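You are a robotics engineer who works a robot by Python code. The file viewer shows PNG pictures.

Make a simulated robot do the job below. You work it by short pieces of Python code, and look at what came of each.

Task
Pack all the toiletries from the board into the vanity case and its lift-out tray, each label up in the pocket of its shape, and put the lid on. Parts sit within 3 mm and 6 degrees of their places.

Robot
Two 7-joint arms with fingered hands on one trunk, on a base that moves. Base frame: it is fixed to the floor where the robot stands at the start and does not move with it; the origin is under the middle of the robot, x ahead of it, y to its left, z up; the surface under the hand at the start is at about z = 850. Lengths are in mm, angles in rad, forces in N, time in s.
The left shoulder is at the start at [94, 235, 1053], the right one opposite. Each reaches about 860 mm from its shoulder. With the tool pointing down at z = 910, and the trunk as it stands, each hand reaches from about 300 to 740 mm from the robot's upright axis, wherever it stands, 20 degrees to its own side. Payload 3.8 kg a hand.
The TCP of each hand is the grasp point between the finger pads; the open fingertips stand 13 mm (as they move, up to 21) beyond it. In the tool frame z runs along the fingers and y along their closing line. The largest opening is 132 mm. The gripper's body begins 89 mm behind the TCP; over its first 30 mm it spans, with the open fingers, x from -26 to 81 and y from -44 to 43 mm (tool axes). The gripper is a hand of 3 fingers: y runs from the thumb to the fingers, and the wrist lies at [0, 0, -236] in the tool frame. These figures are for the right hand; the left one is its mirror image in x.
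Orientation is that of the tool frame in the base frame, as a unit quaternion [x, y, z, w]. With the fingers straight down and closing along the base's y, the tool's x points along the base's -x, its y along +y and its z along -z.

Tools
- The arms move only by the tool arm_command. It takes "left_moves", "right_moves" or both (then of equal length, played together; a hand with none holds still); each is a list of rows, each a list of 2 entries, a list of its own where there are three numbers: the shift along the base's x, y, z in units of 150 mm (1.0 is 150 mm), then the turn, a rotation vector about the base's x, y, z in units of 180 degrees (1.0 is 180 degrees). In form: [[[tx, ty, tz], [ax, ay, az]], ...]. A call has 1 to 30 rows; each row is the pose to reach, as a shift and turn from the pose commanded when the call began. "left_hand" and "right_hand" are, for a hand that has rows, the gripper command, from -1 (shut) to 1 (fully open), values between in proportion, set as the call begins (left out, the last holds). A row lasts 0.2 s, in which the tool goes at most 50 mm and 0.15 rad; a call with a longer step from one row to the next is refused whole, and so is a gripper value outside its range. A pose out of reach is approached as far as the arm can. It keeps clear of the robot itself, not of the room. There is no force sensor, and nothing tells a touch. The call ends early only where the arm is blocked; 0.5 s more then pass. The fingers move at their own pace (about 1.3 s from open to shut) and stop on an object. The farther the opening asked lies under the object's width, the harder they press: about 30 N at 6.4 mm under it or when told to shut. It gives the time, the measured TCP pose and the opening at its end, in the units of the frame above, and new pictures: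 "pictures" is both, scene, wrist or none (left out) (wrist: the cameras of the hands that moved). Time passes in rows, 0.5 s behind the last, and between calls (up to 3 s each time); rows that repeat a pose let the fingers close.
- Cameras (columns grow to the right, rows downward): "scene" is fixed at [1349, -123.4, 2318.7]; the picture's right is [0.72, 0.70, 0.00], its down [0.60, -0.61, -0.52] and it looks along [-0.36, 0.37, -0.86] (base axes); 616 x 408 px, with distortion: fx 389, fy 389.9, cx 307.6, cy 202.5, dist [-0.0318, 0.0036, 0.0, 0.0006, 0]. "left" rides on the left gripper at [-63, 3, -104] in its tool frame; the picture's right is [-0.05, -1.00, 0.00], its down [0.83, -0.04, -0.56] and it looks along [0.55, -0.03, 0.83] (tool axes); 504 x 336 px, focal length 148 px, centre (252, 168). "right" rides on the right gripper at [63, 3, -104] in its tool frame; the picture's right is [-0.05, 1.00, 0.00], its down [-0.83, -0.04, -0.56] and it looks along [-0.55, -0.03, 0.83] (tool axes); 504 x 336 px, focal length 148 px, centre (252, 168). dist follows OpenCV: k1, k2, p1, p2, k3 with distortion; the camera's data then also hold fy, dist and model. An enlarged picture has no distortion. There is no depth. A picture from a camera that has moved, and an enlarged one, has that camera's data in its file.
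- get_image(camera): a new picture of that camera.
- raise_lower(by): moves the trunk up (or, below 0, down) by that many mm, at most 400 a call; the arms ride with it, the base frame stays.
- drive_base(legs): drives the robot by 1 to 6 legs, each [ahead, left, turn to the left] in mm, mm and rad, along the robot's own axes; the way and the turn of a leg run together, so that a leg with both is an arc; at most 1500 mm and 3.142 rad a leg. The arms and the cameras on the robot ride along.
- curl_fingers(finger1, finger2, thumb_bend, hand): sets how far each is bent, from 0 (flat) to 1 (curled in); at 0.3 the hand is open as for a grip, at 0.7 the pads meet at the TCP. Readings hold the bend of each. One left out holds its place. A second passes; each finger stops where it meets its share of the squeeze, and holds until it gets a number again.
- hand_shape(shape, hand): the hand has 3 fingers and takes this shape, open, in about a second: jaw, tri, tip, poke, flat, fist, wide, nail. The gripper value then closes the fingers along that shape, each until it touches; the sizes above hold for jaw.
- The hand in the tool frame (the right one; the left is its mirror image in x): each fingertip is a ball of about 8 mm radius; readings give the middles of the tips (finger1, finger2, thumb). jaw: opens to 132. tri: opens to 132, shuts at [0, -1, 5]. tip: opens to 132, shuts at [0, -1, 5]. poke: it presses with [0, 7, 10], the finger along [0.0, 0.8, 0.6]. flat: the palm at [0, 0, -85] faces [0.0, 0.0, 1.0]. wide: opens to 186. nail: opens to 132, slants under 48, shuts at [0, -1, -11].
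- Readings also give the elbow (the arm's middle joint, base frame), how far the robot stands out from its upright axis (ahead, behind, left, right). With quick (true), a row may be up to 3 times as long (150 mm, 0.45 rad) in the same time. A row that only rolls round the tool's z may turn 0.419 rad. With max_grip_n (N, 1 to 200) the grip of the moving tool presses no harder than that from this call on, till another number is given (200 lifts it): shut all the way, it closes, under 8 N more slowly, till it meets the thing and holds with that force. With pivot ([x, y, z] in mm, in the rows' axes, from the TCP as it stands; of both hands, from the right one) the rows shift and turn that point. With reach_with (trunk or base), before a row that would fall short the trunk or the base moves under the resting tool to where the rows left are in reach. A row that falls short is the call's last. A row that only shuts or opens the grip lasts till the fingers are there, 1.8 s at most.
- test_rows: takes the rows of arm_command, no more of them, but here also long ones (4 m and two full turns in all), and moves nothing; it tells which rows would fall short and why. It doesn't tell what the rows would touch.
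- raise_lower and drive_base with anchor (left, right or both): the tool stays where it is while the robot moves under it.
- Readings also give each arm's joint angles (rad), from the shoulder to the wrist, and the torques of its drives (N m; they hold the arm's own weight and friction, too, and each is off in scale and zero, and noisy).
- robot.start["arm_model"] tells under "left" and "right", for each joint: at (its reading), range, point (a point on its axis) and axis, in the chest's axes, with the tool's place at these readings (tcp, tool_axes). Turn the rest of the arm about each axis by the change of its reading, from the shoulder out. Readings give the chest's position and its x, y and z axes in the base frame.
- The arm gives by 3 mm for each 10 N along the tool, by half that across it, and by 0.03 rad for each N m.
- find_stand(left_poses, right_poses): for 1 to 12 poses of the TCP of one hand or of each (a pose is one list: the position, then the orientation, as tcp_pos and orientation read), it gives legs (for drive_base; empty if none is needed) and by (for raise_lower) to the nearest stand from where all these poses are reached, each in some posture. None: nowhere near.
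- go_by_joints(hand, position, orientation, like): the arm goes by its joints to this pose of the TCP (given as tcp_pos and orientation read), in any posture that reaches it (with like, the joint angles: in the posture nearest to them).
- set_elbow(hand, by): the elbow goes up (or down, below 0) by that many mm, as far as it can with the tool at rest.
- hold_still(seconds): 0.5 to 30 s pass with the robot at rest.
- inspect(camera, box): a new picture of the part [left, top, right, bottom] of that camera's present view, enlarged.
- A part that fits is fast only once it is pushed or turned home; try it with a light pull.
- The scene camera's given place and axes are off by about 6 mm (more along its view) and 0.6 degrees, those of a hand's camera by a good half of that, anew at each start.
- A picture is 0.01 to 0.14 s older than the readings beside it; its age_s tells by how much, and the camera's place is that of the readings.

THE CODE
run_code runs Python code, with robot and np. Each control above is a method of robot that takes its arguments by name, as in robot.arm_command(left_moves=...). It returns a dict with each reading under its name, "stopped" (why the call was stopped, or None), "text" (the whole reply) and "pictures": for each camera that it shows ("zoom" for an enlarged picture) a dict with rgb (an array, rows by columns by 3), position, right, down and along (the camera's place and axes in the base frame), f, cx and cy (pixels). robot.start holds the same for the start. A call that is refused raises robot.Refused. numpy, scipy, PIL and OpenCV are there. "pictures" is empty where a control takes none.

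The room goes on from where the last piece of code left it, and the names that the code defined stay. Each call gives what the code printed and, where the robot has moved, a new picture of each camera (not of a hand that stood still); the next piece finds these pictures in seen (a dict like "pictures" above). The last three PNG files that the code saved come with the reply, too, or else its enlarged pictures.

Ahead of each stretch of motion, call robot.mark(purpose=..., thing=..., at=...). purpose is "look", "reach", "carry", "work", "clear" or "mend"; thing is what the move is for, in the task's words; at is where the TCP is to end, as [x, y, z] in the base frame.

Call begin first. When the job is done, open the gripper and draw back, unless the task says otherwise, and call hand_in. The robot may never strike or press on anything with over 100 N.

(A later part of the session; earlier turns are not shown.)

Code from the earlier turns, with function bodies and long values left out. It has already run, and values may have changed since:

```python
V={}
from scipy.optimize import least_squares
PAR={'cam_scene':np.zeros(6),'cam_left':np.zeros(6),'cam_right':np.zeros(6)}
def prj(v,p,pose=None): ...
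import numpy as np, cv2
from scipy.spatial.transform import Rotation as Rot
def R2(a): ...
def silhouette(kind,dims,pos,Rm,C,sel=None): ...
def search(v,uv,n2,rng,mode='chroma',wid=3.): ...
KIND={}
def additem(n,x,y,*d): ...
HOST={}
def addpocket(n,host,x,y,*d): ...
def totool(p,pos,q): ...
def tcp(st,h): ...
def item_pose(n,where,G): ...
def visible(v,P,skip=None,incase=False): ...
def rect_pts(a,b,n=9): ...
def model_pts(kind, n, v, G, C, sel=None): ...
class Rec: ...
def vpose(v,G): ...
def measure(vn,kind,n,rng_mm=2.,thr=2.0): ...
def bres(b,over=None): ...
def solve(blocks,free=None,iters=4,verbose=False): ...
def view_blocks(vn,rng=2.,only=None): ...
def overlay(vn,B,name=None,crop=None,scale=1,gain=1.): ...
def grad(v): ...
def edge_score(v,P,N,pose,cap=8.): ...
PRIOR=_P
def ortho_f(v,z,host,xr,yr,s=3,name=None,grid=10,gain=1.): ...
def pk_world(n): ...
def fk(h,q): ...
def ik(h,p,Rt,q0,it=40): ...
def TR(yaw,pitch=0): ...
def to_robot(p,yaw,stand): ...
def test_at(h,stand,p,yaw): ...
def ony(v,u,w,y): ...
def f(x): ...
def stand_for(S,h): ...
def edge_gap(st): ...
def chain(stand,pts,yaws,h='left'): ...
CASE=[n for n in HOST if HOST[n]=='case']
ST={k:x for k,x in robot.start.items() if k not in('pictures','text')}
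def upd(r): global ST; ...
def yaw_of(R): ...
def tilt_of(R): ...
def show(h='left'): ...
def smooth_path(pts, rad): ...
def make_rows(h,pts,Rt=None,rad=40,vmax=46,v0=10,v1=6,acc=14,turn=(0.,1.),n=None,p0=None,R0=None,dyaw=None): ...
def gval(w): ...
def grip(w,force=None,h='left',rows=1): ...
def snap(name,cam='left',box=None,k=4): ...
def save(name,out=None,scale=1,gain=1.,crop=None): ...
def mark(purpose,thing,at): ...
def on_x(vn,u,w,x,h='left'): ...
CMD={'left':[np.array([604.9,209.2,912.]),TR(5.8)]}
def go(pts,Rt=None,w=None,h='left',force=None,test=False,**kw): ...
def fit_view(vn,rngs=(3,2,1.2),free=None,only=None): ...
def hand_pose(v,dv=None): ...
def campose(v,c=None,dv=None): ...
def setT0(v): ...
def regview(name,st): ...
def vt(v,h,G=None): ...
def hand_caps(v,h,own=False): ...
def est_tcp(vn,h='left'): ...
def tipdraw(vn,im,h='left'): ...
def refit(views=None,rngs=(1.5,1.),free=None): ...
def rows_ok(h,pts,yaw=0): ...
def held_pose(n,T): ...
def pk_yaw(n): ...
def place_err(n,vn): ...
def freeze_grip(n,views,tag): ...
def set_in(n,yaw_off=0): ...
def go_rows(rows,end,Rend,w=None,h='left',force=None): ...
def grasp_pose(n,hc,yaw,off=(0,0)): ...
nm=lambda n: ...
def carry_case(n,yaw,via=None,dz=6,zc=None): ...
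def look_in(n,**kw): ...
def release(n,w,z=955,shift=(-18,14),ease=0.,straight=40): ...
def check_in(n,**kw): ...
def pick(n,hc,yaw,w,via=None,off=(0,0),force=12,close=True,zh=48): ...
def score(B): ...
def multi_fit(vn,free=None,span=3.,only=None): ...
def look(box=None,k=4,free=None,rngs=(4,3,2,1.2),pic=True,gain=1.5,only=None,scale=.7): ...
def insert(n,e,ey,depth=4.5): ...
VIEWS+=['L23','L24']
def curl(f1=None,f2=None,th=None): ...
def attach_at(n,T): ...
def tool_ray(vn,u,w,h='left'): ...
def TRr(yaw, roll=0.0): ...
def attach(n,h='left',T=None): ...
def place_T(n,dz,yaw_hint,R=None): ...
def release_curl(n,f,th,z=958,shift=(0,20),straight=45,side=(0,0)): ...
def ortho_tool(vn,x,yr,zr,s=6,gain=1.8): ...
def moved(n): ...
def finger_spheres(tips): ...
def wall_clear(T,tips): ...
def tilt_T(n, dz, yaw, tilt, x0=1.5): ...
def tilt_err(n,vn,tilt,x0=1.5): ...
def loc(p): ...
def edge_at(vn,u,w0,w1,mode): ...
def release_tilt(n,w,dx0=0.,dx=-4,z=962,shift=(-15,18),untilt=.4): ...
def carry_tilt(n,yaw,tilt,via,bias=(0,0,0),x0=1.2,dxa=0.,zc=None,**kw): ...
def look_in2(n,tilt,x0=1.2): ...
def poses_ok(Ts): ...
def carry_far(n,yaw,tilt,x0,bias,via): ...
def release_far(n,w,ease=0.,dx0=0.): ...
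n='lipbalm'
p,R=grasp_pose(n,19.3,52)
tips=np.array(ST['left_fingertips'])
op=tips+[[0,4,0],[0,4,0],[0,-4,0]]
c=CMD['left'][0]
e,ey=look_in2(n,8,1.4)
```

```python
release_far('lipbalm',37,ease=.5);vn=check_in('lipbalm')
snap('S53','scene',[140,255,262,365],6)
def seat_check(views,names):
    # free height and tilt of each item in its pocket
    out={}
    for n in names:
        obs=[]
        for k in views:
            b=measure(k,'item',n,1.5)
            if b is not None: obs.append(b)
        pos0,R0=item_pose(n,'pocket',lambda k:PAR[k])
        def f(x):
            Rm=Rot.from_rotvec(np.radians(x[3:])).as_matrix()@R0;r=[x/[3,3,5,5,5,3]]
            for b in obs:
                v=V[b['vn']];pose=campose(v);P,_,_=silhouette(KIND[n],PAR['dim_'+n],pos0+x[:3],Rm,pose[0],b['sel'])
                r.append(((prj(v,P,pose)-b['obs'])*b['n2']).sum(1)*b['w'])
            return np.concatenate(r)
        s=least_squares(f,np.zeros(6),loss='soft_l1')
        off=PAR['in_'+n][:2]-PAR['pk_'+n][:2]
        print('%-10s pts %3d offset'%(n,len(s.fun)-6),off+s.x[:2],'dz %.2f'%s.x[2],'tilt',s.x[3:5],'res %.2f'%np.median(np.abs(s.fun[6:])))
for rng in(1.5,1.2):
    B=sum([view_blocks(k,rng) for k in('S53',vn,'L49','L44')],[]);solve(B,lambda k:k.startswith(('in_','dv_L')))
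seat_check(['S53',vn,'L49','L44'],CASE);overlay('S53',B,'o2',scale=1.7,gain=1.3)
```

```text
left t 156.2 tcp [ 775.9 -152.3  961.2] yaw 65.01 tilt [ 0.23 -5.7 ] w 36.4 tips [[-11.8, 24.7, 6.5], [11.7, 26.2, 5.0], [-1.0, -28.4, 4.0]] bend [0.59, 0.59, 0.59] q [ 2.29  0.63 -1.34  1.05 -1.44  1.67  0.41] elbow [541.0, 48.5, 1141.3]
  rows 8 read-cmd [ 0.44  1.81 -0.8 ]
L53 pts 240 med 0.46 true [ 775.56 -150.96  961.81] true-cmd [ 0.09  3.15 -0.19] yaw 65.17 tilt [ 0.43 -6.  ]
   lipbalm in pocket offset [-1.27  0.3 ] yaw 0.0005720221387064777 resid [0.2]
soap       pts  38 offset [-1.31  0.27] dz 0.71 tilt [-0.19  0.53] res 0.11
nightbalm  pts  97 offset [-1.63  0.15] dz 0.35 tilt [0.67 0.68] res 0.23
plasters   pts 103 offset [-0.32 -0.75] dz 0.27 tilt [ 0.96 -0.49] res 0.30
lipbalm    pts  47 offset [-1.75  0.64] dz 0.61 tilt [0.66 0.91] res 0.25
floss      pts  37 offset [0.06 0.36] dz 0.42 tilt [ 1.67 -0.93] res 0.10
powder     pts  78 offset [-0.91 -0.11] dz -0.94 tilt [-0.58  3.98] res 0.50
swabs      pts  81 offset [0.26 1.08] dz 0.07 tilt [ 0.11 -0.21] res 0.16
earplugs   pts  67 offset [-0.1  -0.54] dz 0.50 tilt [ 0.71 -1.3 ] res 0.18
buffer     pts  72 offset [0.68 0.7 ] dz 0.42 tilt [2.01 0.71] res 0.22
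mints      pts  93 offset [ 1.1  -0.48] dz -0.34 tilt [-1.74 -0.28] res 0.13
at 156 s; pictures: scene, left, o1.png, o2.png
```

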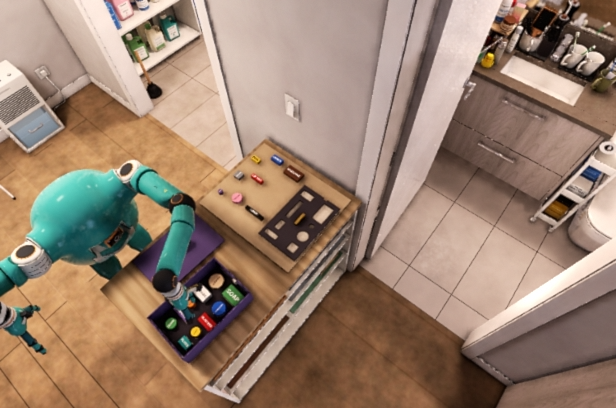

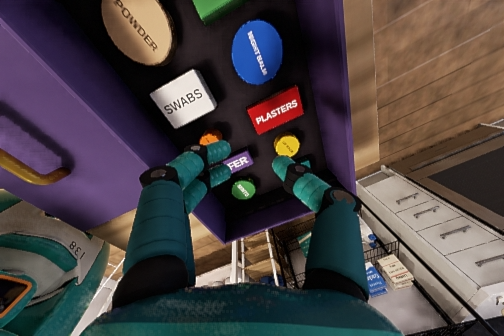

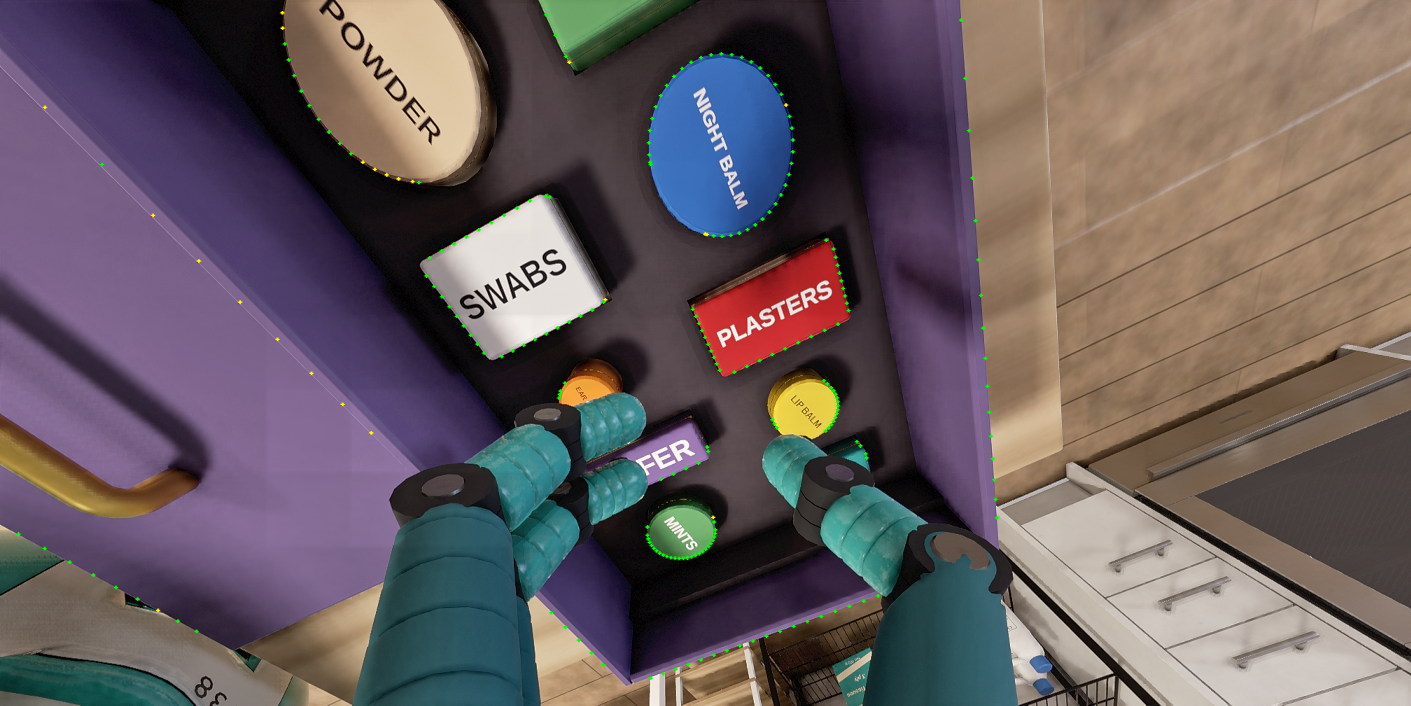

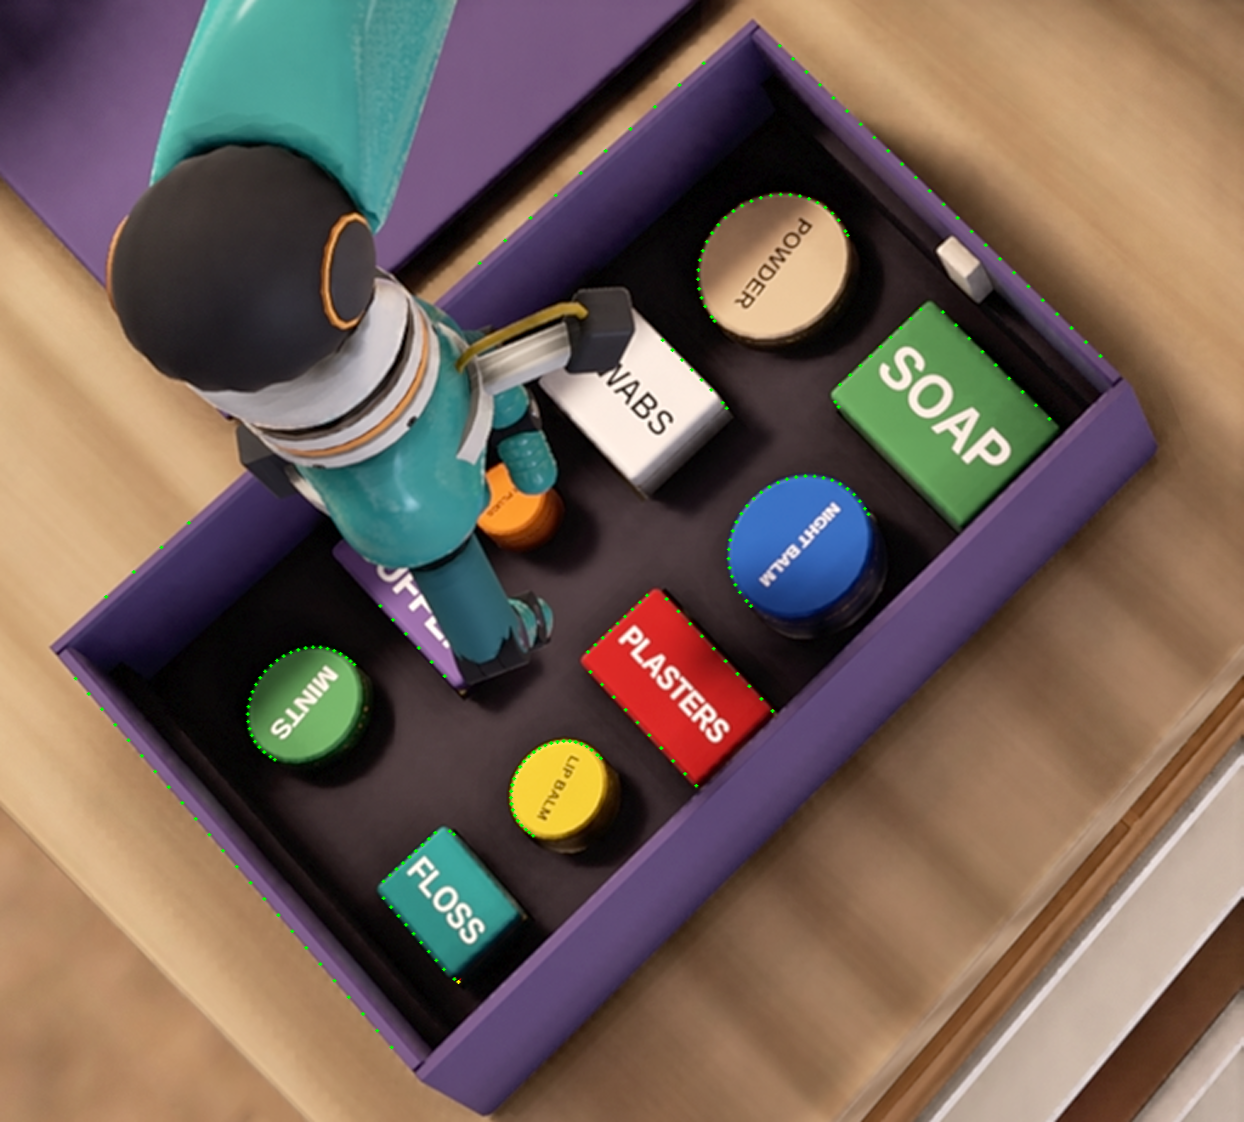

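```python
import inspect as _insp
names=['go','go_rows','make_rows','grip','pick','grasp_pose','attach','look','est_tcp','held_pose','place_T','place_err','carry_case','insert','look_in','tilt_T','tilt_err','carry_tilt','carry_far','look_in2','release','release_tilt','release_far','set_in','check_in','seat_check','freeze_grip','snap','refit','fit_view','view_blocks','poses_ok','rows_ok','upd','pk_world','pk_yaw','overlay','save']
print({k:np.round(v,2).tolist() for k,v in PAR.items() if not k.startswith(('dv_','grip_'))})
print(V['L53'].keys())
v=V['L53'];print(prj(v,pk_world('powder')[None],campose(v)), v['rgb'].shape if 'rgb' in v else None)
r=robot.inspect(camera='left',box=[0,0,504,336])
from PIL import Image
Image.fromarray(r['pictures']['zoom']['rgb']).save('a1.png')
```

```text
{'cam_scene': [-0.84, 1.06, 7.23, -2.94, -13.23, -2.46], 'cam_left': [0.36, -4.86, -1.67, 1.82, 1.94, -5.2], 'cam_right': [-1.77, -2.63, -0.22, -1.92, -0.09, -0.57], 'pose_shadows': [571.57, 547.1, 6.0], 'dim_shadows': [85.12, 49.48, 16.97], 'pose_buffer': [580.59, 459.44, 5.58], 'dim_buffer': [73.05, 23.58, 23.49], 'pose_soap': [585.28, 370.5, 5.61], 'dim_soap': [73.15, 49.41, 27.31], 'pose_liner': [598.0, 286.56, 5.66], 'dim_liner': [96.57, 17.34, 18.4], 'pose_plasters': [606.29, 208.66, 5.93], 'dim_plasters': [65.01, 35.29, 19.65], 'pose_lenses': [461.63, 546.95, 5.97], 'dim_lenses': [56.52, 28.55, 19.23], 'pose_powder': [468.9, 476.21, 5.84], 'dim_powder': [57.48, 21.67], 'pose_liptint': [475.57, 410.86, 5.94], 'dim_liptint': [61.25, 18.62, 20.01], 'pose_swabs': [481.32, 353.47, 5.95], 'dim_swabs': [55.65, 41.7, 29.25], 'pose_rouge': [488.79, 281.95, 5.8], 'dim_rouge': [46.59, 18.55], 'pose_nightbalm': [496.49, 205.6, 5.8], 'dim_nightbalm': [51.49, 31.29], 'pose_lipbalm': [382.71, 536.15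, 5.8], 'dim_lipbalm': [33.36, 23.39], 'pose_pins': [388.34, 479.74, 5.59], 'dim_pins': [43.38, 22.24, 18.0], 'pose_earplugs': [394.09, 425.75, 5.8], 'dim_earplugs': [26.64, 29.22], 'pose_brows': [400.11, 366.29, 5.97], 'dim_brows': [34.64, 34.61, 18.38], 'pose_floss': [406.35, 305.36, 5.87], 'dim_floss': [43.38, 29.42, 23.35], 'pose_glitter': [411.91, 251.55, 5.8], 'dim_glitter': [20.77, 21.51], 'pose_mints': [420.76, 193.14, 5.81], 'dim_mints': [40.44, 21.42], 'zb': [854.81], 'pose_tray': [764.2, 396.61, 5.82, 866.23], 'dim_tray': [197.72, 307.39], 'pose_case': [775.08, -123.0, 2.1, 861.82], 'dim_case': [208.32, 317.74, 926.33], 'pose_lid': [507.19, -46.03, 2.79, 857.58], 'dim_lid': [208.26, 317.6], 'pk_shadows': [54.13, 87.55, 51.75, 87.66], 'pk_glitter': [54.82, 11.31, 21.15], 'pk_rouge': [54.21, -47.74, 48.58], 'pk_brows': [54.18, -112.66, 36.93, 36.99], 'pk_lenses': [-55.07, 116.1, 58.73, 30.79], 'pk_liner': [-55.13, 29.05, 20.0, 99.38], 'pk_pins': [-55.15, -65.56, 24.92, 45.78], 'pk_liptint': [-53.91, -120.67, 61.49, 21.05], 'pk_soap': [46.66, 111.37, 75.65, 51.83], 'pk_nightbalm': [46.71, 42.83, 53.61], 'pk_plasters': [46.69, -18.67, 67.56, 37.94], 'pk_lipbalm': [46.74, -71.27, 35.76], 'pk_floss': [46.78, -120.93, 45.8, 32.01], 'pk_powder': [-46.53, 105.75, 59.39], 'pk_swabs': [-46.57, 36.6, 57.82, 43.83], 'pk_earplugs': [-46.61, -17.16, 28.85], 'pk_buffer': [-46.42, -62.02, 75.31, 26.03], 'pk_mints': [-46.52, -113.84, 42.59], 'depth_tray': [8.0], 'depth_case': [8.58], 'in_plasters': [46.38, -19.7, 0.15], 'in_nightbalm': [45.41, 42.67, -0.02], 'in_swabs': [-46.39, 37.67, 0.08], 'in_buffer': [-45.64, -62.07, 0.25], 'in_earplugs': [-47.37, -18.06, -0.0], 'pose_mints_old': [417.94, 192.15, 5.81], 'in_mints': [-45.46, -113.8, 0.0], 'pose_soap_old35': [589.68, 371.54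, 5.61], 'in_soap': [45.68, 111.58, -0.53], 'in_powder': [-46.29, 105.88, -0.02], 'in_floss': [46.69, -121.17, -0.61], 'in_lipbalm': [45.36, -70.95, 0.0]}
dict_keys(['rgb', 'f', 'cx', 'cy', 'position', 'right', 'down', 'along', 'cam', 'name', 'st', 'where', 'cmd', '_R', 'T0', 'alias', '_F', 'B'])
[[580.77 123.54]] (1008, 2016, 3)
at 156 s; pictures: a1.png
```

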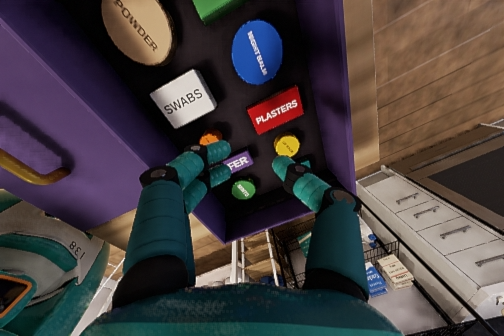

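```python
vs=[k for k in V if V[k]['where'].get('powder')=='pocket']
print(vs)
for k in vs:
    v=V[k];print(k,prj(v,(pk_world('powder')+[0,0,13])[None],campose(v)).round(0),v['rgb'].shape,v['f'],campose(v)[0].round(0))
for k in vs: 
    try: seat_check([k],['powder'])
    except Exception as e: print(k,e)
seat_check(vs,['powder'])
print(PAR['dim_powder'])
```

```text
['L44', 'L45', 'L46', 'L47', 'L48', 'L49', 'L50', 'L51', 'L52', 'L53', 'S53']
L44 [[1006.  581.]] (1008, 2016, 3) 592.8 [ 734.   70. 1065.]
L45 [[1478. 1222.]] (1008, 2016, 3) 592.8 [396. 374. 977.]
L46 [[11245. 25697.]] (1008, 2016, 3) 592.8 [ 795. -174.  992.]
L47 [[ 4937. 10004.]] (920, 2016, 3) 592.8 [ 797. -175.  985.]
L48 [[4763. 9651.]] (920, 2016, 3) 592.8 [ 796. -175.  984.]
L49 [[ 687. -728.]] (1008, 2016, 3) 592.8 [ 755. -134. 1061.]
L50 [[2324. 1147.]] (1008, 2016, 3) 592.8 [421. 591. 982.]
L51 [[-579. -417.]] (1008, 2016, 3) 592.8 [ 835. -133. 1000.]
L52 [[-852. -642.]] (920, 2016, 3) 592.8 [ 833. -132.  989.]
L53 [[551. 108.]] (1008, 2016, 3) 592.8 [ 791.  -88. 1066.]
S53 [[454. 156.]] (660, 732, 3) 2334.0 [1346. -122. 2312.]
powder     pts  33 offset [-0.74 -1.27] dz -2.82 tilt [1.27 2.17] res 0.24
numpy/_core/fromnumeric.py:3860: RuntimeWarning: Mean of empty slice.
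  return _methods._mean(a, axis=axis, dtype=dtype,
numpy/_core/_methods.py:144: RuntimeWarning: invalid value encountered in scalar divide
  ret = ret.dtype.type(ret / rcount)
powder     pts   0 offset [0.25 0.13] dz 0.00 tilt [0. 0.] res nan
powder     pts   0 offset [0.25 0.13] dz 0.00 tilt [0. 0.] res nan
powder     pts   0 offset [0.25 0.13] dz 0.00 tilt [0. 0.] res nan
powder     pts   0 offset [0.25 0.13] dz 0.00 tilt [0. 0.] res nan
powder     pts   0 offset [0.25 0.13] dz 0.00 tilt [0. 0.] res nan
powder     pts   0 offset [0.25 0.13] dz 0.00 tilt [0. 0.] res nan
powder     pts   0 offset [0.25 0.13] dz 0.00 tilt [0. 0.] res nan
powder     pts   0 offset [0.25 0.13] dz 0.00 tilt [0. 0.] res nan
powder     pts  17 offset [-0.82  0.87] dz -1.51 tilt [3.29 3.44] res 0.35
powder     pts  28 offset [-0.7   1.09] dz -0.62 tilt [3.11 1.56] res 0.18
powder     pts  78 offset [-0.91 -0.11] dz -0.94 tilt [-0.58  3.98] res 0.50
[57.48 21.67]
at 156 s; pictures: none, as the robot has not moved
```

```python
from PIL import Image, ImageDraw
def crop_at(vn,P,half,out=700,gain=1.6,names=()):
    v=V[vn];pose=campose(v);c=prj(v,np.array(P)[None],pose)[0]
    im=Image.fromarray(np.clip(255*(v['rgb']/255.)**(1/gain),0,255).astype(np.uint8))
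    box=[c[0]-half,c[1]-half,c[0]+half,c[1]+half];s=out/(2*half)
    im=im.transform((out,out),Image.EXTENT,[b+.5 for b in box],Image.BICUBIC);d=ImageDraw.Draw(im)
    for n in names:
        pos,Rm=item_pose(n,V[vn]['where'][n],lambda k:PAR[k]) if V[vn]['where'][n] in('pocket','board') else held_pose(n,est_tcp(vn))
        Pp,_,_=silhouette(KIND[n],PAR['dim_'+n],pos,Rm,pose[0],None)
        for q in (prj(v,Pp,pose)-box[:2])*s: d.ellipse([q[0]-1,q[1]-1,q[0]+1,q[1]+1],fill=(255,0,0))
    return im
ims=[crop_at('L44',pk_world('powder')+[0,0,8],150,names=['powder']),crop_at('L53',pk_world('powder')+[0,0,8],230,names=['powder']),crop_at('S53',pk_world('powder')+[0,0,8],90,names=['powder'])]
W=Image.new('RGB',(2100,700))
for i,im in enumerate(ims): W.paste(im,(700*i,0))
W.save('a1.png')
```

```text
at 156 s; pictures: none, as the robot has not moved
```

View a1.png

```text
The path a1.png is not an absolute path, it should start with `/`. Maybe you meant /a1.png?
```

```python
import os;print(os.getcwd())
W.save('a2.png')
```

```text
/workdir/runs/start0
at 156 s; pictures: none, as the robot has not moved
```

View /workdir/runs/start0/a2.png

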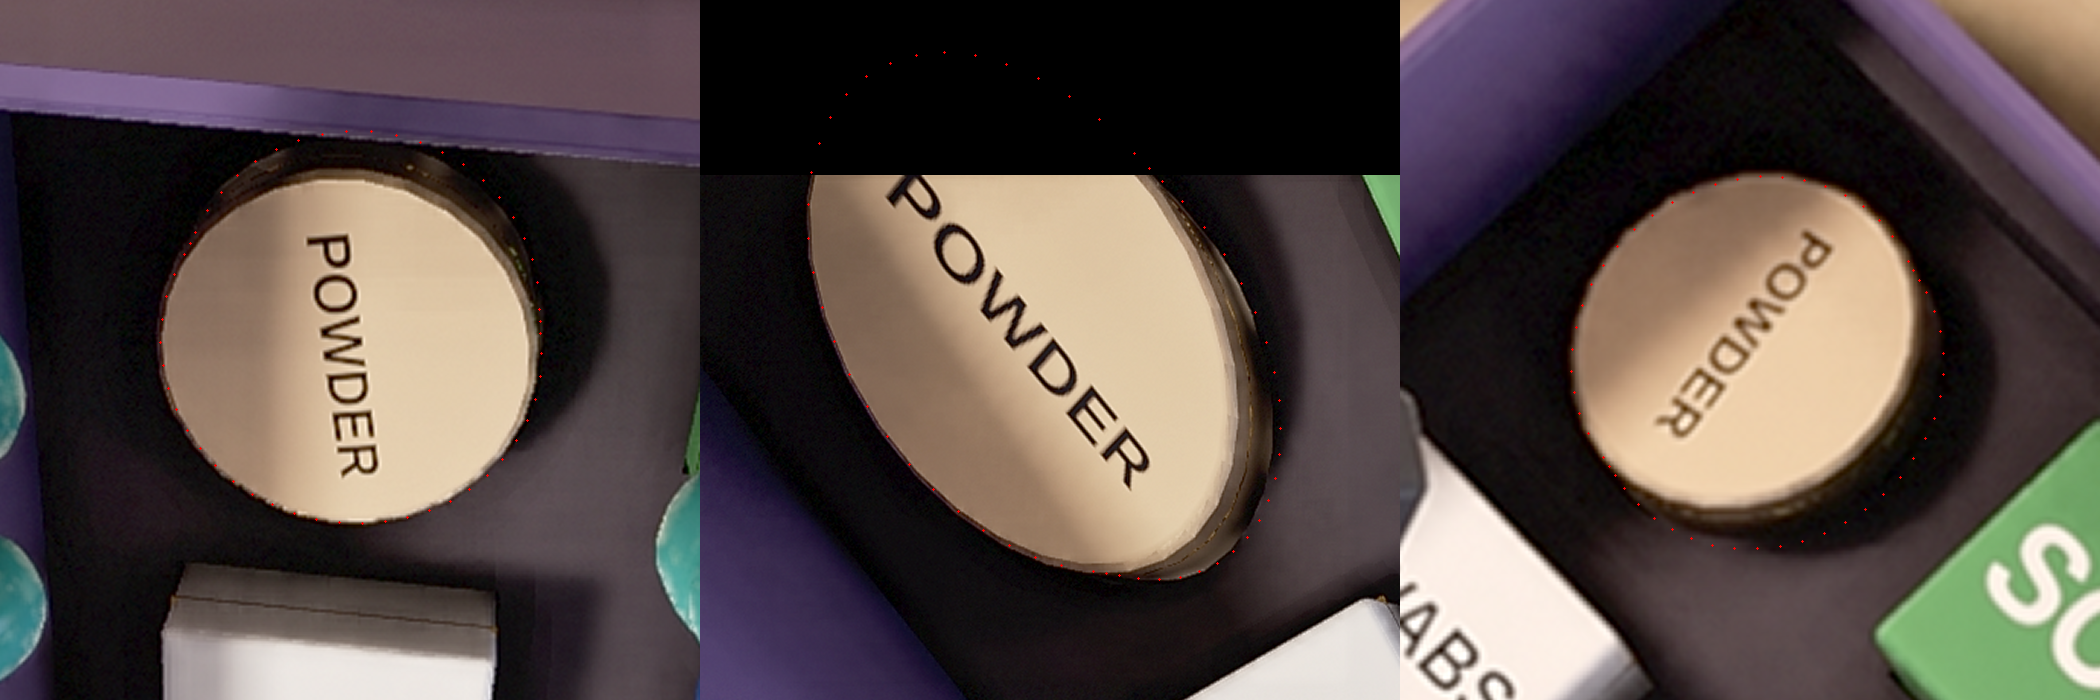

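```python
from scipy.ndimage import map_coordinates
from scipy.optimize import least_squares
def top_edge(vn,cen,rad,th):
    v=V[vn];pose=campose(v);g=v['rgb'].astype(float).mean(2);out=[]
    for a in th:
        rs=np.linspace(rad-4,rad+2.5,66);P=cen+np.stack([rs*np.cos(a),rs*np.sin(a),0*rs],1);q=prj(v,P,pose)
        if q.min()<2 or q[:,0].max()>g.shape[1]-3 or q[:,1].max()>g.shape[0]-3: continue
        pr=map_coordinates(g,[q[:,1],q[:,0]],order=1);d=-np.gradient(pr);i=np.argmax(d)
        out.append(q[i])
    return np.array(out)
cen=pk_world('powder')+[0,0,13.1];th=np.linspace(0,2*np.pi,60,endpoint=False)
E={k:top_edge(k,cen,28,th) for k in ['L44','L53','S53']}
def f(x):
    c=cen+x[:3];nrm=np.array([x[3],x[4],1]);nrm/=np.linalg.norm(nrm);r=[]
    for k,q in E.items():
        v=V[k];o,R=campose(v);d=np.c_[(q[:,0]-v['cx'])/v['f'],(q[:,1]-v['cy'])/v['f'],np.ones(len(q))]@R.T
        t=((c-o)@nrm)/(d@nrm);P=o+d*t[:,None];r.append((np.linalg.norm(P-c,axis=1)-x[5])*(1 if k[0]=='L' else .5))
    return np.concatenate(r)
s=least_squares(f,[0,0,0,0,0,28],loss='soft_l1',f_scale=.3);print(s.x,np.degrees(s.x[3:5]),np.median(np.abs(s.fun)))
```

```text
[-0.18 -0.36 -0.72 -0.01 -0.03 28.04] [-0.37 -1.8 ] 0.17964928958133086
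at 156 s; pictures: none, as the robot has not moved
```

```python
print(ST['text'][:1500] if 'text' in ST else ST.keys())
for n in ['glitter','rouge','brows','shadows','lenses','liner','pins','liptint']: print(n,pk_world(n),pk_yaw(n))
from scipy.spatial.transform import Rotation as Rot
def pose7(p,R): return [*map(float,p),*map(float,Rot.from_matrix(R).as_quat())]
print(robot.find_stand(left_poses=[pose7(pk_world('shadows')+[0,0,18],TR(6))])['text'][:400])
print(poses_ok([(np.array([822,-10,885.]),TR(6))]), '|', poses_ok([(np.array([880,10,885.]),TR(6))]))
c,R=CMD['left'];print(robot.test_rows(left_moves=[[list((np.array([890,10,885.])-c)/150),list(Rot.from_matrix(TR(6)@R.T).as_rotvec()/np.pi)]])['text'][:900])
```

```text
dict_keys(['stopped', 't', 'left_tcp_pos', 'left_orientation', 'left_grip_width', 'left_shape', 'left_bend', 'left_fingertips', 'left_joint angles', 'left_joint torques', 'left_elbow', 'right_tcp_pos', 'right_orientation', 'right_grip_width', 'right_shape', 'right_bend', 'right_fingertips', 'right_joint angles', 'right_joint torques', 'right_elbow', "left joints allow a turn about the tool's z of", 'trunk travel left (down, up)', 'robot x, y, heading', 'stands out', 'chest position', 'chest axes'])
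glitter [817.58 413.42 866.23] 5.8234055631431065
rouge [822.97 354.61 866.23] 5.8234055631431065
brows [829.53 290.03 866.23] 95.82340556314311
shadows [809.16 489.2  866.23] 95.82340556314311
lenses [697.63 506.52 866.23] 5.8234055631431065
liner [706.4  419.92 866.23] 95.82340556314311
pins [715.98 325.79 866.23] 95.82340556314311
liptint [722.81 271.09 866.23] 5.8234055631431065
legs: [[1125.0, 300.0, 0.0]]
by: 100.0
ok | left hand would fall short: row 1 (row 1: the arm is stretched; short by 56.0 mm and 0.262 rad; no clear posture reaches the last pose from here; it does with the base 100.0 mm ahead and 0.0 to the le
left hand would fall short: row 1 (row 1: the arm is stretched; short by 72.0 mm and 0.349 rad; no clear posture reaches the last pose from here; it does with the base 100.0 mm ahead and 0.0 to the left; it does with the tool turned by [0.052, -0.524, 0.0] rad about the base axes; with reach_with the robot looks for a place from which the rows are in reach)
left fingertips at the last pose, as now bent (base frame): [[899.0, 37.0, 879.0], [876.0, 34.0, 880.0], [893.0, -18.0, 881.0]]
at 156 s; pictures: scene
```

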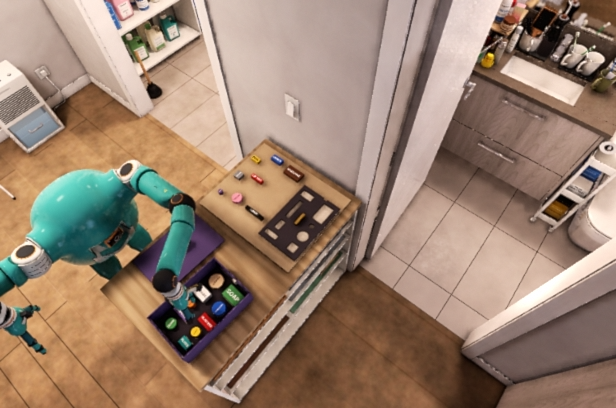

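```python
for k,v in V.items():
    if k[0]=='L' and 'cmd' in v and v['cmd'] is not None:
        try:
            c=v['cmd'];c=c['left'] if isinstance(c,dict) else c
            T=est_tcp(k);print(k,np.round(c[0]),'yaw %.0f'%yaw_of(c[1]),'true-cmd',np.round(T[0]-c[0],1),'dyaw %.2f'%(yaw_of(T[1])-yaw_of(c[1])),[n for n,w in v['where'].items() if w=='left'])
        except Exception as e: print(k,e)
print(ST['stands out'],ST['robot x, y, heading'],ST['chest position'],ST['left_elbow'])
```

```text
L3 [778. -93. 976.] yaw 1 true-cmd [-0.3  1.8 -1.1] dyaw -0.02 ['plasters']
L4 [778. -93. 976.] yaw 1 true-cmd [-0.2 -1.8 -1. ] dyaw 0.01 ['plasters']
L5 [ 820. -140.  890.] yaw 2 true-cmd [-0.6  1.8  1.4] dyaw 0.01 ['plasters']
L6 [ 821. -142.  876.] yaw 2 true-cmd [-0.5  0.8  3.9] dyaw 0.03 ['plasters']
L7 [ 817. -142.  921.] yaw 2 true-cmd [0.7 0.1 0.4] dyaw 0.01 []
L8 [497. 206. 886.] yaw 4 true-cmd [ 1.2 -3.2 -0.8] dyaw 0.09 ['nightbalm']
L9 [821. -80. 898.] yaw 2 true-cmd [-0.  -1.3  0.9] dyaw 0.01 ['nightbalm']
L10 [820. -79. 885.] yaw 2 true-cmd [-0.5 -2.  -0.1] dyaw -0.25 ['nightbalm']
L11 [802. -66. 955.] yaw 2 true-cmd [-0.4  0.1 -0.5] dyaw -0.10 []
L12 [480. 355. 885.] yaw 6 true-cmd [ 1.7 -3.1  0.1] dyaw -0.19 ['swabs']
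L13 [728. -89. 897.] yaw 2 true-cmd [ 1.  -1.2 -0.4] dyaw 0.08 ['swabs']
L14 [727. -88. 886.] yaw 2 true-cmd [ 0.9 -0.6 -1.2] dyaw 0.23 ['swabs']
L15 [721. -68. 955.] yaw 2 true-cmd [-0.3 -1.4 -0.8] dyaw 0.19 []
L16 [579. 462. 879.] yaw 6 true-cmd [ 0.7 -2.8 -0.4] dyaw 0.15 ['buffer']
L17 [ 729. -187.  891.] yaw 3 true-cmd [-1.   1.4 -0.5] dyaw 0.11 ['buffer']
L18 [ 730. -188.  881.] yaw 2 true-cmd [0.2 2.3 0.5] dyaw -0.15 ['buffer']
L19 [ 730. -168.  955.] yaw 2 true-cmd [-0.2  1.3 -1.6] dyaw -0.10 []
L20 [393. 428. 884.] yaw 8 true-cmd [ 2.2 -2.4  0.3] dyaw -0.24 ['earplugs']
L21 [ 729. -142.  896.] yaw 2 true-cmd [1.  1.9 0.6] dyaw -0.00 ['earplugs']
L22 [ 729. -145.  886.] yaw 2 true-cmd [1.1 2.  1.1] dyaw -0.02 ['earplugs']
L23 [ 729. -125.  955.] yaw 2 true-cmd [-0.2  2.1  0.4] dyaw -0.04 []
L24 [434. 195. 877.] yaw 92 true-cmd [0.5 0.8 0.8] dyaw -0.11 []
L25 [434. 195. 877.] yaw 92 true-cmd [-0.   1.1  0.3] dyaw -0.11 []
L26 [437. 193. 874.] yaw 92 true-cmd [1.1 0.7 0.2] dyaw -0.12 []
L27 [437. 193. 876.] yaw 92 true-cmd [1.3 0.7 0.2] dyaw -0.13 ['mints']
L28 [ 750. -237.  889.] yaw 92 true-cmd [-1.   2.6  0.9] dyaw -0.18 ['mints']
L29 [ 751. -240.  879.] yaw 92 true-cmd [-1.   2.9  1.5] dyaw -0.15 ['mints']
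L30 [ 746. -218.  958.] yaw 92 true-cmd [-0.9  3.3  0.1] dyaw -0.19 []
L31 [565. 368. 881.] yaw 96 true-cmd [-0.2 -0.9  1.3] dyaw 0.00 []
L32 [565. 368. 881.] yaw 96 true-cmd [-0.3 -0.9  1.5] dyaw 0.04 []
L33 [565. 368. 881.] yaw 96 true-cmd [-0.4 -1.   1.4] dyaw 0.03 ['soap']
L34 [565. 368. 881.] yaw 96 true-cmd [-0.3 -1.   1.4] dyaw 0.02 ['soap']
L35 [793. -14. 895.] yaw 92 true-cmd [-1.8  0.6 -0.3] dyaw 0.15 []
L36 [585. 371. 880.] yaw 96 true-cmd [-0.9 -2.1  0. ] dyaw -0.24 ['soap']
L37 [585. 371. 902.] yaw 96 true-cmd [-0.5 -1.5 -0.4] dyaw -0.23 ['soap']
L38 [811. -12. 899.] yaw 92 true-cmd [-1.7  1.1  1. ] dyaw -0.01 ['soap']
L39 [812. -13. 887.] yaw 92 true-cmd [-1.2  1.   0.7] dyaw 0.07 ['soap']
L40 [797.   5. 962.] yaw 92 true-cmd [-1.   0.7 -1.3] dyaw 0.06 []
L41 [469. 478. 877.] yaw 92 true-cmd [ 0.9 -1.4  0.5] dyaw 0.19 ['powder']
L42 [731. -20. 894.] yaw 92 true-cmd [-2.  -0.   0.1] dyaw 0.05 ['powder']
L43 [731. -19. 884.] yaw 92 true-cmd [-1.2  0.1  1.2] dyaw -0.05 ['powder']
L44 [733.   1. 962.] yaw 92 true-cmd [-2.   1.6  0.4] dyaw 0.03 []
L45 [406. 306. 878.] yaw 96 true-cmd [ 0.9  0.1 -2.3] dyaw 0.09 ['floss']
L46 [ 823. -244.  892.] yaw 92 true-cmd [-2.2  2.7  0.3] dyaw -0.06 ['floss']
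L47 [ 824. -245.  882.] yaw 92 true-cmd [-2.2  2.8  2.7] dyaw 0.03 ['floss']
L48 [ 824. -245.  880.] yaw 92 true-cmd [-2.6  2.9  4.3] dyaw 0.07 ['floss']
L49 [ 776. -203.  962.] yaw 92 true-cmd [-1.7  2.2 -2.1] dyaw 0.10 []
L50 [381. 538. 879.] yaw 52 true-cmd [ 1.1 -1.7  0. ] dyaw 0.02 ['lipbalm']
L51 [ 824. -196.  894.] yaw 65 true-cmd [-0.4  1.6  0.5] dyaw 0.00 ['lipbalm']
L52 [ 823. -196.  883.] yaw 65 true-cmd [-1.3  2.3  0.1] dyaw 0.05 ['lipbalm']
L53 [ 775. -154.  962.] yaw 65 true-cmd [ 0.2  3.6 -0.3] dyaw -0.12 []
[684.0, 280.0, 314.0, 611.0] [155.7, -233.0, 0.088] [203.5, -228.3, 1047.1] [541.0, 48.5, 1141.3]
at 156 s; pictures: none, as the robot has not moved
```

```python
PB=np.array([-1.2,1.7,0.4])
p,R=grasp_pose('glitter',18.5,35)
print(poses_ok([(np.array([620,50,965.]),TR(50)),(p+[0,0,48],R),(p,R)]))
pick('glitter',18.5,35,44,via=[[625,45,964]],force=12)
print(ST['left_fingertips'])
```

```text
ok
left t 159.9 tcp [410.9 252.7 879. ] yaw 34.91 tilt [0.07 0.14] w 44.1 tips [[-11.7, 29.5, 5.9], [11.4, 30.5, 4.8], [0.0, -30.7, 3.5]] bend [0.57, 0.57, 0.57] q [ 1.94  2.37 -1.5   2.29 -1.3   1.42 -0.71] elbow [117.6, 299.4, 1152.3]
  rows 16 read-cmd [ 0.19 -0.55  0.59]
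left t 161.6 tcp [411.1 253.  878.8] yaw 34.91 tilt [ 0.03 -0.11] w 12.4 tips [[-12.0, 13.2, 6.0], [12.2, 16.1, 4.5], [0.0, -15.4, 4.4]] bend [0.67, 0.65, 0.66] q [ 1.94  2.37 -1.5   2.29 -1.3   1.42 -0.71] elbow [117.6, 299.4, 1152.3]
attach glitter [ 0.16  1.49 23.99  0.    0.    0.  ]
L54 pts 108 med 0.24 true [413.03 253.12 879.2 ] true-cmd [ 2.32 -0.14  0.79] yaw 35.02 tilt [ 0.11 -0.06]
  grip [ 1.79  1.64 23.77  0.05 -0.28 -0.  ]
[[-12.0, 13.2, 6.0], [12.2, 16.1, 4.5], [0.0, -15.4, 4.4]]
at 162 s; pictures: scene, left, o1.png
```

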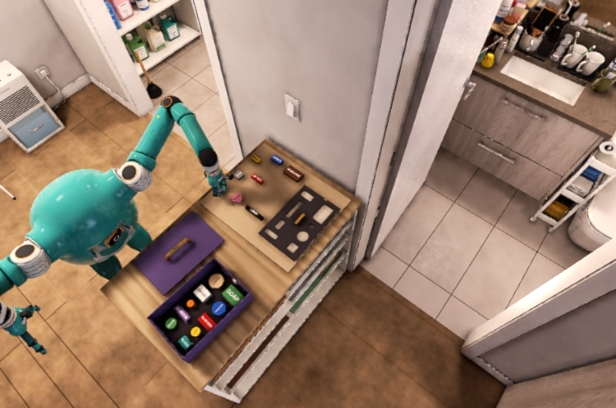

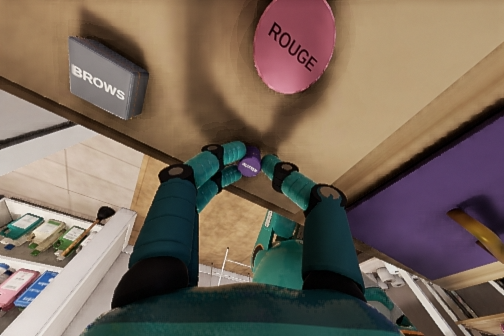

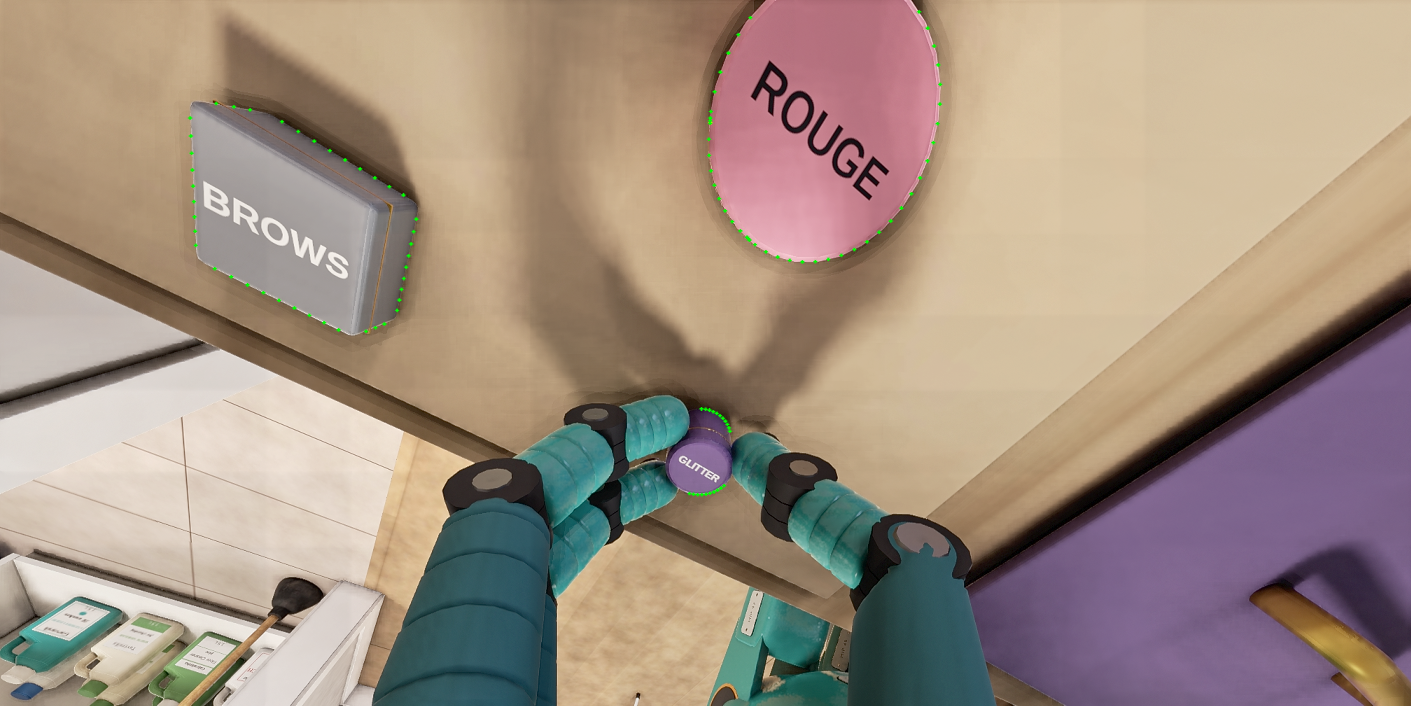

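```python
n='glitter'
def tilted(yaw,t,brg=18):
    ax=R2(brg)[:,1];return Rot.from_rotvec(-ax*np.radians(t)).as_matrix()@TR(yaw)
Rg=tilted(18,8.5)
print(tilt_of(Rg),Rg[:,2])
print(poses_ok([(np.array([430,250,930.]),TR(33)),(np.array([600,230,950.]),tilted(26,4)),(np.array([790,205,945.]),Rg)]))
mark('carry',nm(n),pk_world(n)+[0,0,16])
c=CMD['left'][0]
go([c+[0,0,62],[790,205,945]],Rg,rad=35,turn=(.15,.95))
r=upd(robot.drive_base(legs=[[-20,45,0],[13,150,0]]));print(r['stopped'],ST['robot x, y, heading'],ST['chest position']);show('left')
```

```text
[ 2.63 -8.08] [ 0.14  0.05 -0.99]
ok
left t 164.6 tcp [791.4 205.5 943. ] yaw 17.98 tilt [ 2.84 -7.68] w 11.6 tips [[-12.2, 12.2, 5.2], [12.7, 15.9, 4.5], [0.0, -15.4, 4.4]] bend [0.67, 0.66, 0.67] q [ 2.09  1.19 -1.31  0.99 -1.53  1.63 -1.07] elbow [465.4, 221.2, 1121.5]
  rows 13 read-cmd [ 1.4  0.5 -2. ]
None [132.6, -42.9, 0.086] [177.2, -37.5, 1048.7]
left t 167.3 tcp [766.  396.  944.3] yaw 17.97 tilt [ 2.99 -7.89] w 11.6 tips [[-12.2, 12.2, 5.2], [12.7, 15.9, 4.5], [0.0, -15.4, 4.4]] bend [0.67, 0.66, 0.67] q [ 2.09  1.19 -1.31  0.99 -1.53  1.62 -1.07] elbow [441.6, 412.3, 1120.2]
at 167 s; pictures: scene, right, left
```

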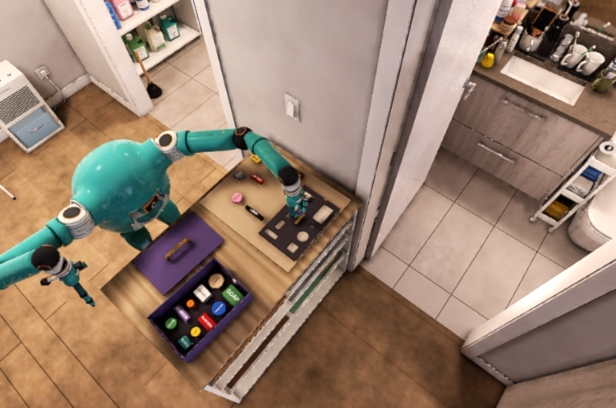

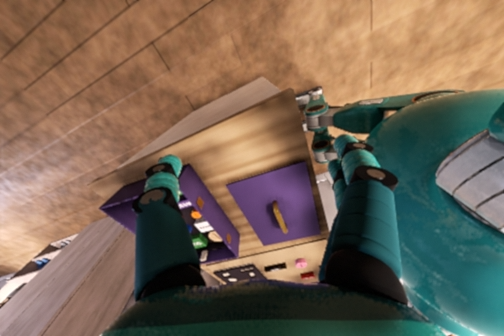

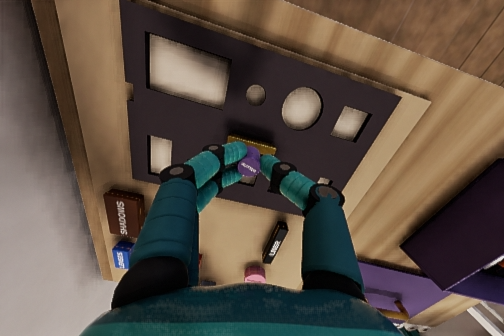

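```python
CMD['left']=[np.array([765.5,395.8,945.]),R2(-0.1)@Rg]
n='glitter'
freeze_grip(n,['L54'],'p');PRIOR['grip_'+n]=(PAR['grip_'+n].copy(),[1.5,1.5,.7,2,2,.01])
print(PRIOR['pk_glitter'],PRIOR['pk_liptint'],PRIOR['pose_tray'],PRIOR['depth_tray'])
PAR['pk_glitter']=np.array([54.1,11.0,23.1]);PRIOR['pk_glitter']=(PAR['pk_glitter'].copy(),[1,1.5,.5])
PAR['pk_liptint']=np.array([-55.1,-120.5,63.6,21.0]);PRIOR['pk_liptint']=(PAR['pk_liptint'].copy(),[.7,1.5,.5,.5])
vn=look(rngs=(8,5,3,2,1.2),scale=.75)
print(PAR['grip_glitter'])
```

```text
Traceback (most recent call last):
  File "code98", line 5, in <module>
    print(PRIOR['pk_glitter'],PRIOR['pk_liptint'],PRIOR['pose_tray'],PRIOR['depth_tray'])
                                                                     ~~~~~^^^^^^^^^^^^^^
KeyError: 'depth_tray'
at 167 s; pictures: none, as the robot has not moved
```

```python
print({k:PRIOR.get(k) for k in ['pk_glitter','pk_liptint','pose_tray','depth_tray','depth_case','pk_rouge']})
PAR['pk_glitter']=np.array([54.1,11.0,23.1]);PRIOR['pk_glitter']=(PAR['pk_glitter'].copy(),[1,1.5,.5])
PAR['pk_liptint']=np.array([-55.1,-120.5,63.6,21.0]);PRIOR['pk_liptint']=(PAR['pk_liptint'].copy(),[.7,1.5,.5,.5])
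vn=look(rngs=(8,5,3,2,1.2),scale=.75)
print(PAR['grip_glitter'])
```

```text
{'pk_glitter': (array([54.42, 11.54, 21.04]), 1.5), 'pk_liptint': (array([ -54.07, -120.36,   61.5 ,   20.98]), 1.5), 'pose_tray': (array([761.5, 397. ,   5.8, 866. ]), [5, 5, 2, 3]), 'depth_tray': None, 'depth_case': (array([8.]), 1.5), 'pk_rouge': (array([ 53.99, -47.56,  48.44]), 1.5)}
L55 pts 232 med 0.48 true [764.65 396.85 944.31] true-cmd [-0.85  1.05 -0.69] yaw 18.10 tilt [ 2.9 -8. ]
[ 2.06  2.25 23.88  0.35  0.17  0.  ]
at 167 s; pictures: o1.png
```

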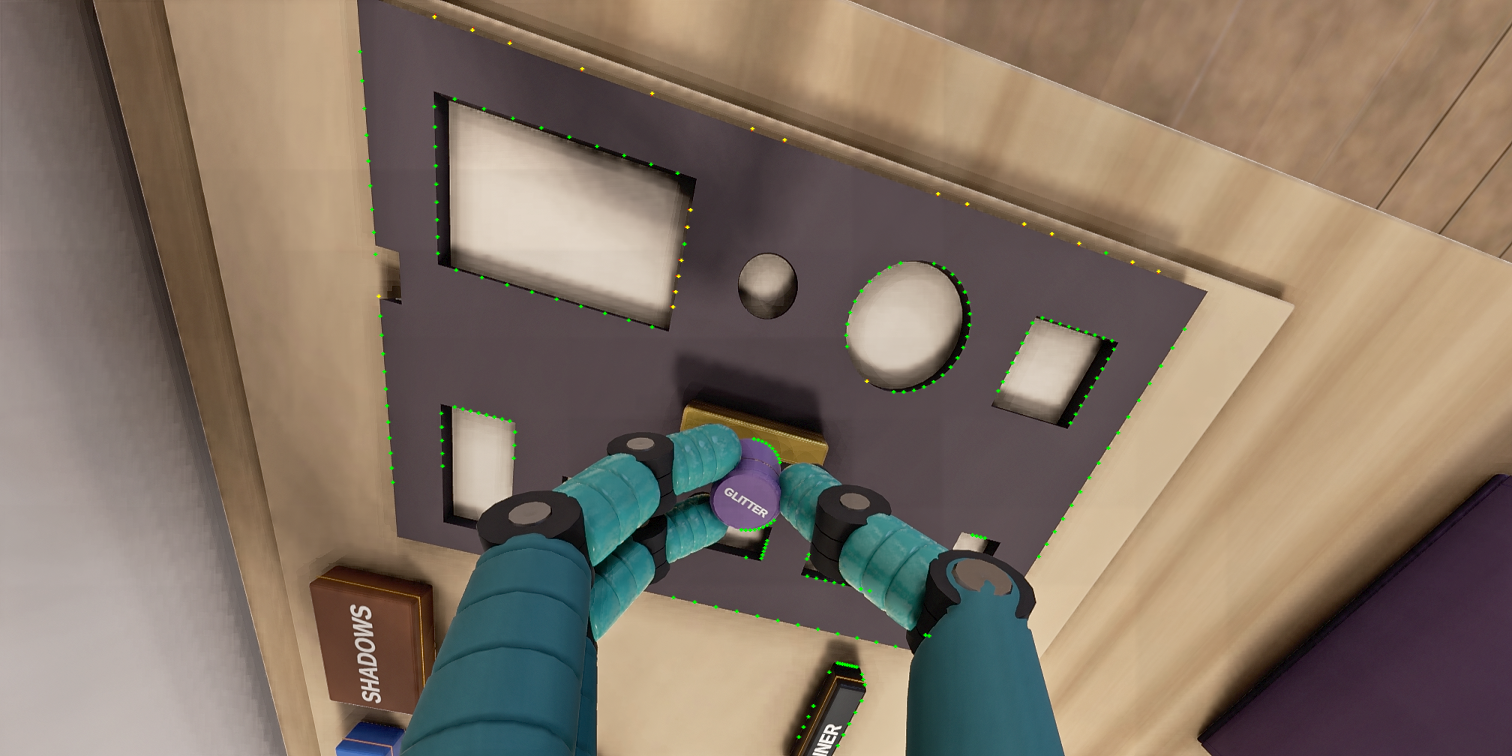

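```python
TRAYN=['glitter','rouge','brows','shadows','lenses','liner','pins','liptint']
PRIOR['depth_tray']=(np.array([8.6]),1.)
print([(b['kind'],b.get('n'),len(b['obs'])) for b in V['L55']['B']])
vs=[k for k in V if k in VIEWS or k=='L55'];print(VIEWS)
fr=lambda k:k in('pose_tray','dim_tray','depth_tray','dv_L55') or (k.startswith('pk_') and k[3:] in TRAYN)
B,sd=refit(vs,(2,1.5,1.),free=fr)
for k in PAR:
    if fr(k): print(k,PAR[k])
r=np.concatenate([bres(b) for b in B if b['vn']=='L55']);print(np.median(np.abs(r)))
v=V['L55'];pose=campose(v)
def pk_draw(vn,ns,half,out=900,gain=1.8,P=None):
    v=V[vn];pose=campose(v);c=prj(v,(pk_world(ns[0]) if P is None else np.array(P))[None],pose)[0]
    im=Image.fromarray(np.clip(255*(v['rgb']/255.)**(1/gain),0,255).astype(np.uint8))
    box=[c[0]-half,c[1]-half,c[0]+half,c[1]+half];s=out/(2*half)
    im=im.transform((out,out),Image.EXTENT,[b+.5 for b in box],Image.BICUBIC);d=ImageDraw.Draw(im)
    for n in ns:
        q=PAR['pk_'+n];Rh=R2(PAR['pose_'+HOST[n]][2])
        if len(q)==3: th=np.linspace(0,2*np.pi,48);L=np.c_[np.cos(th),np.sin(th),0*th]*q[2]/2
        else: t=np.linspace(-1,1,13);o=np.ones(13);L=np.c_[np.r_[t,o,t,-o]*q[2]/2,np.r_[o,t,-o,t]*q[3]/2,np.zeros(52)]
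        for dz,col in((0,(255,0,0)),(-PAR['depth_'+HOST[n]][0],(0,120,255))):
            for u in (prj(v,pk_world(n)+L@Rh.T+[0,0,dz],pose)-box[:2])*s: d.ellipse([u[0]-1.5,u[1]-1.5,u[0]+1.5,u[1]+1.5],fill=col)
    return im
pk_draw('L55',['glitter','shadows','rouge'],260).save('a1.png')
```

```text
[('pocket', 'shadows', 34), ('item', 'liner', 22), ('pocket', 'liner', 7), ('pocket', 'lenses', 16), ('pocket', 'liptint', 6), ('pocket', 'rouge', 29), ('pocket', 'pins', 9), ('pocket', 'brows', 26), ('item', 'glitter', 19), ('outline', 'tray', 64)]
['S0', 'L0', 'R0', 'L1', 'R1', 'L2', 'L3', 'S3', 'L5', 'L7', 'L8', 'L11', 'L12', 'L13', 'L15', 'L16', 'L17', 'L19', 'L20', 'L23', 'L24']
pose_tray [763.82 396.72   5.79 866.21]
dim_tray [196.93 306.8 ]
pk_shadows [54.54 87.8  51.87 86.92]
pk_glitter [54.41  9.94 22.9 ]
pk_rouge [ 54.6  -47.98  48.68]
pk_brows [  54.61 -112.87   36.97   36.91]
pk_lenses [-54.81 115.97  58.67  30.97]
pk_liner [-54.82  28.75  20.03  99.62]
pk_pins [-54.8  -65.66  25.    45.9 ]
pk_liptint [ -54.55 -120.77   63.54   20.93]
depth_tray [8.]
dv_L55 [-0.85  0.29 -0.43  0.88  0.97  0.61]
0.15729519737820424
at 167 s; pictures: a1.png
```

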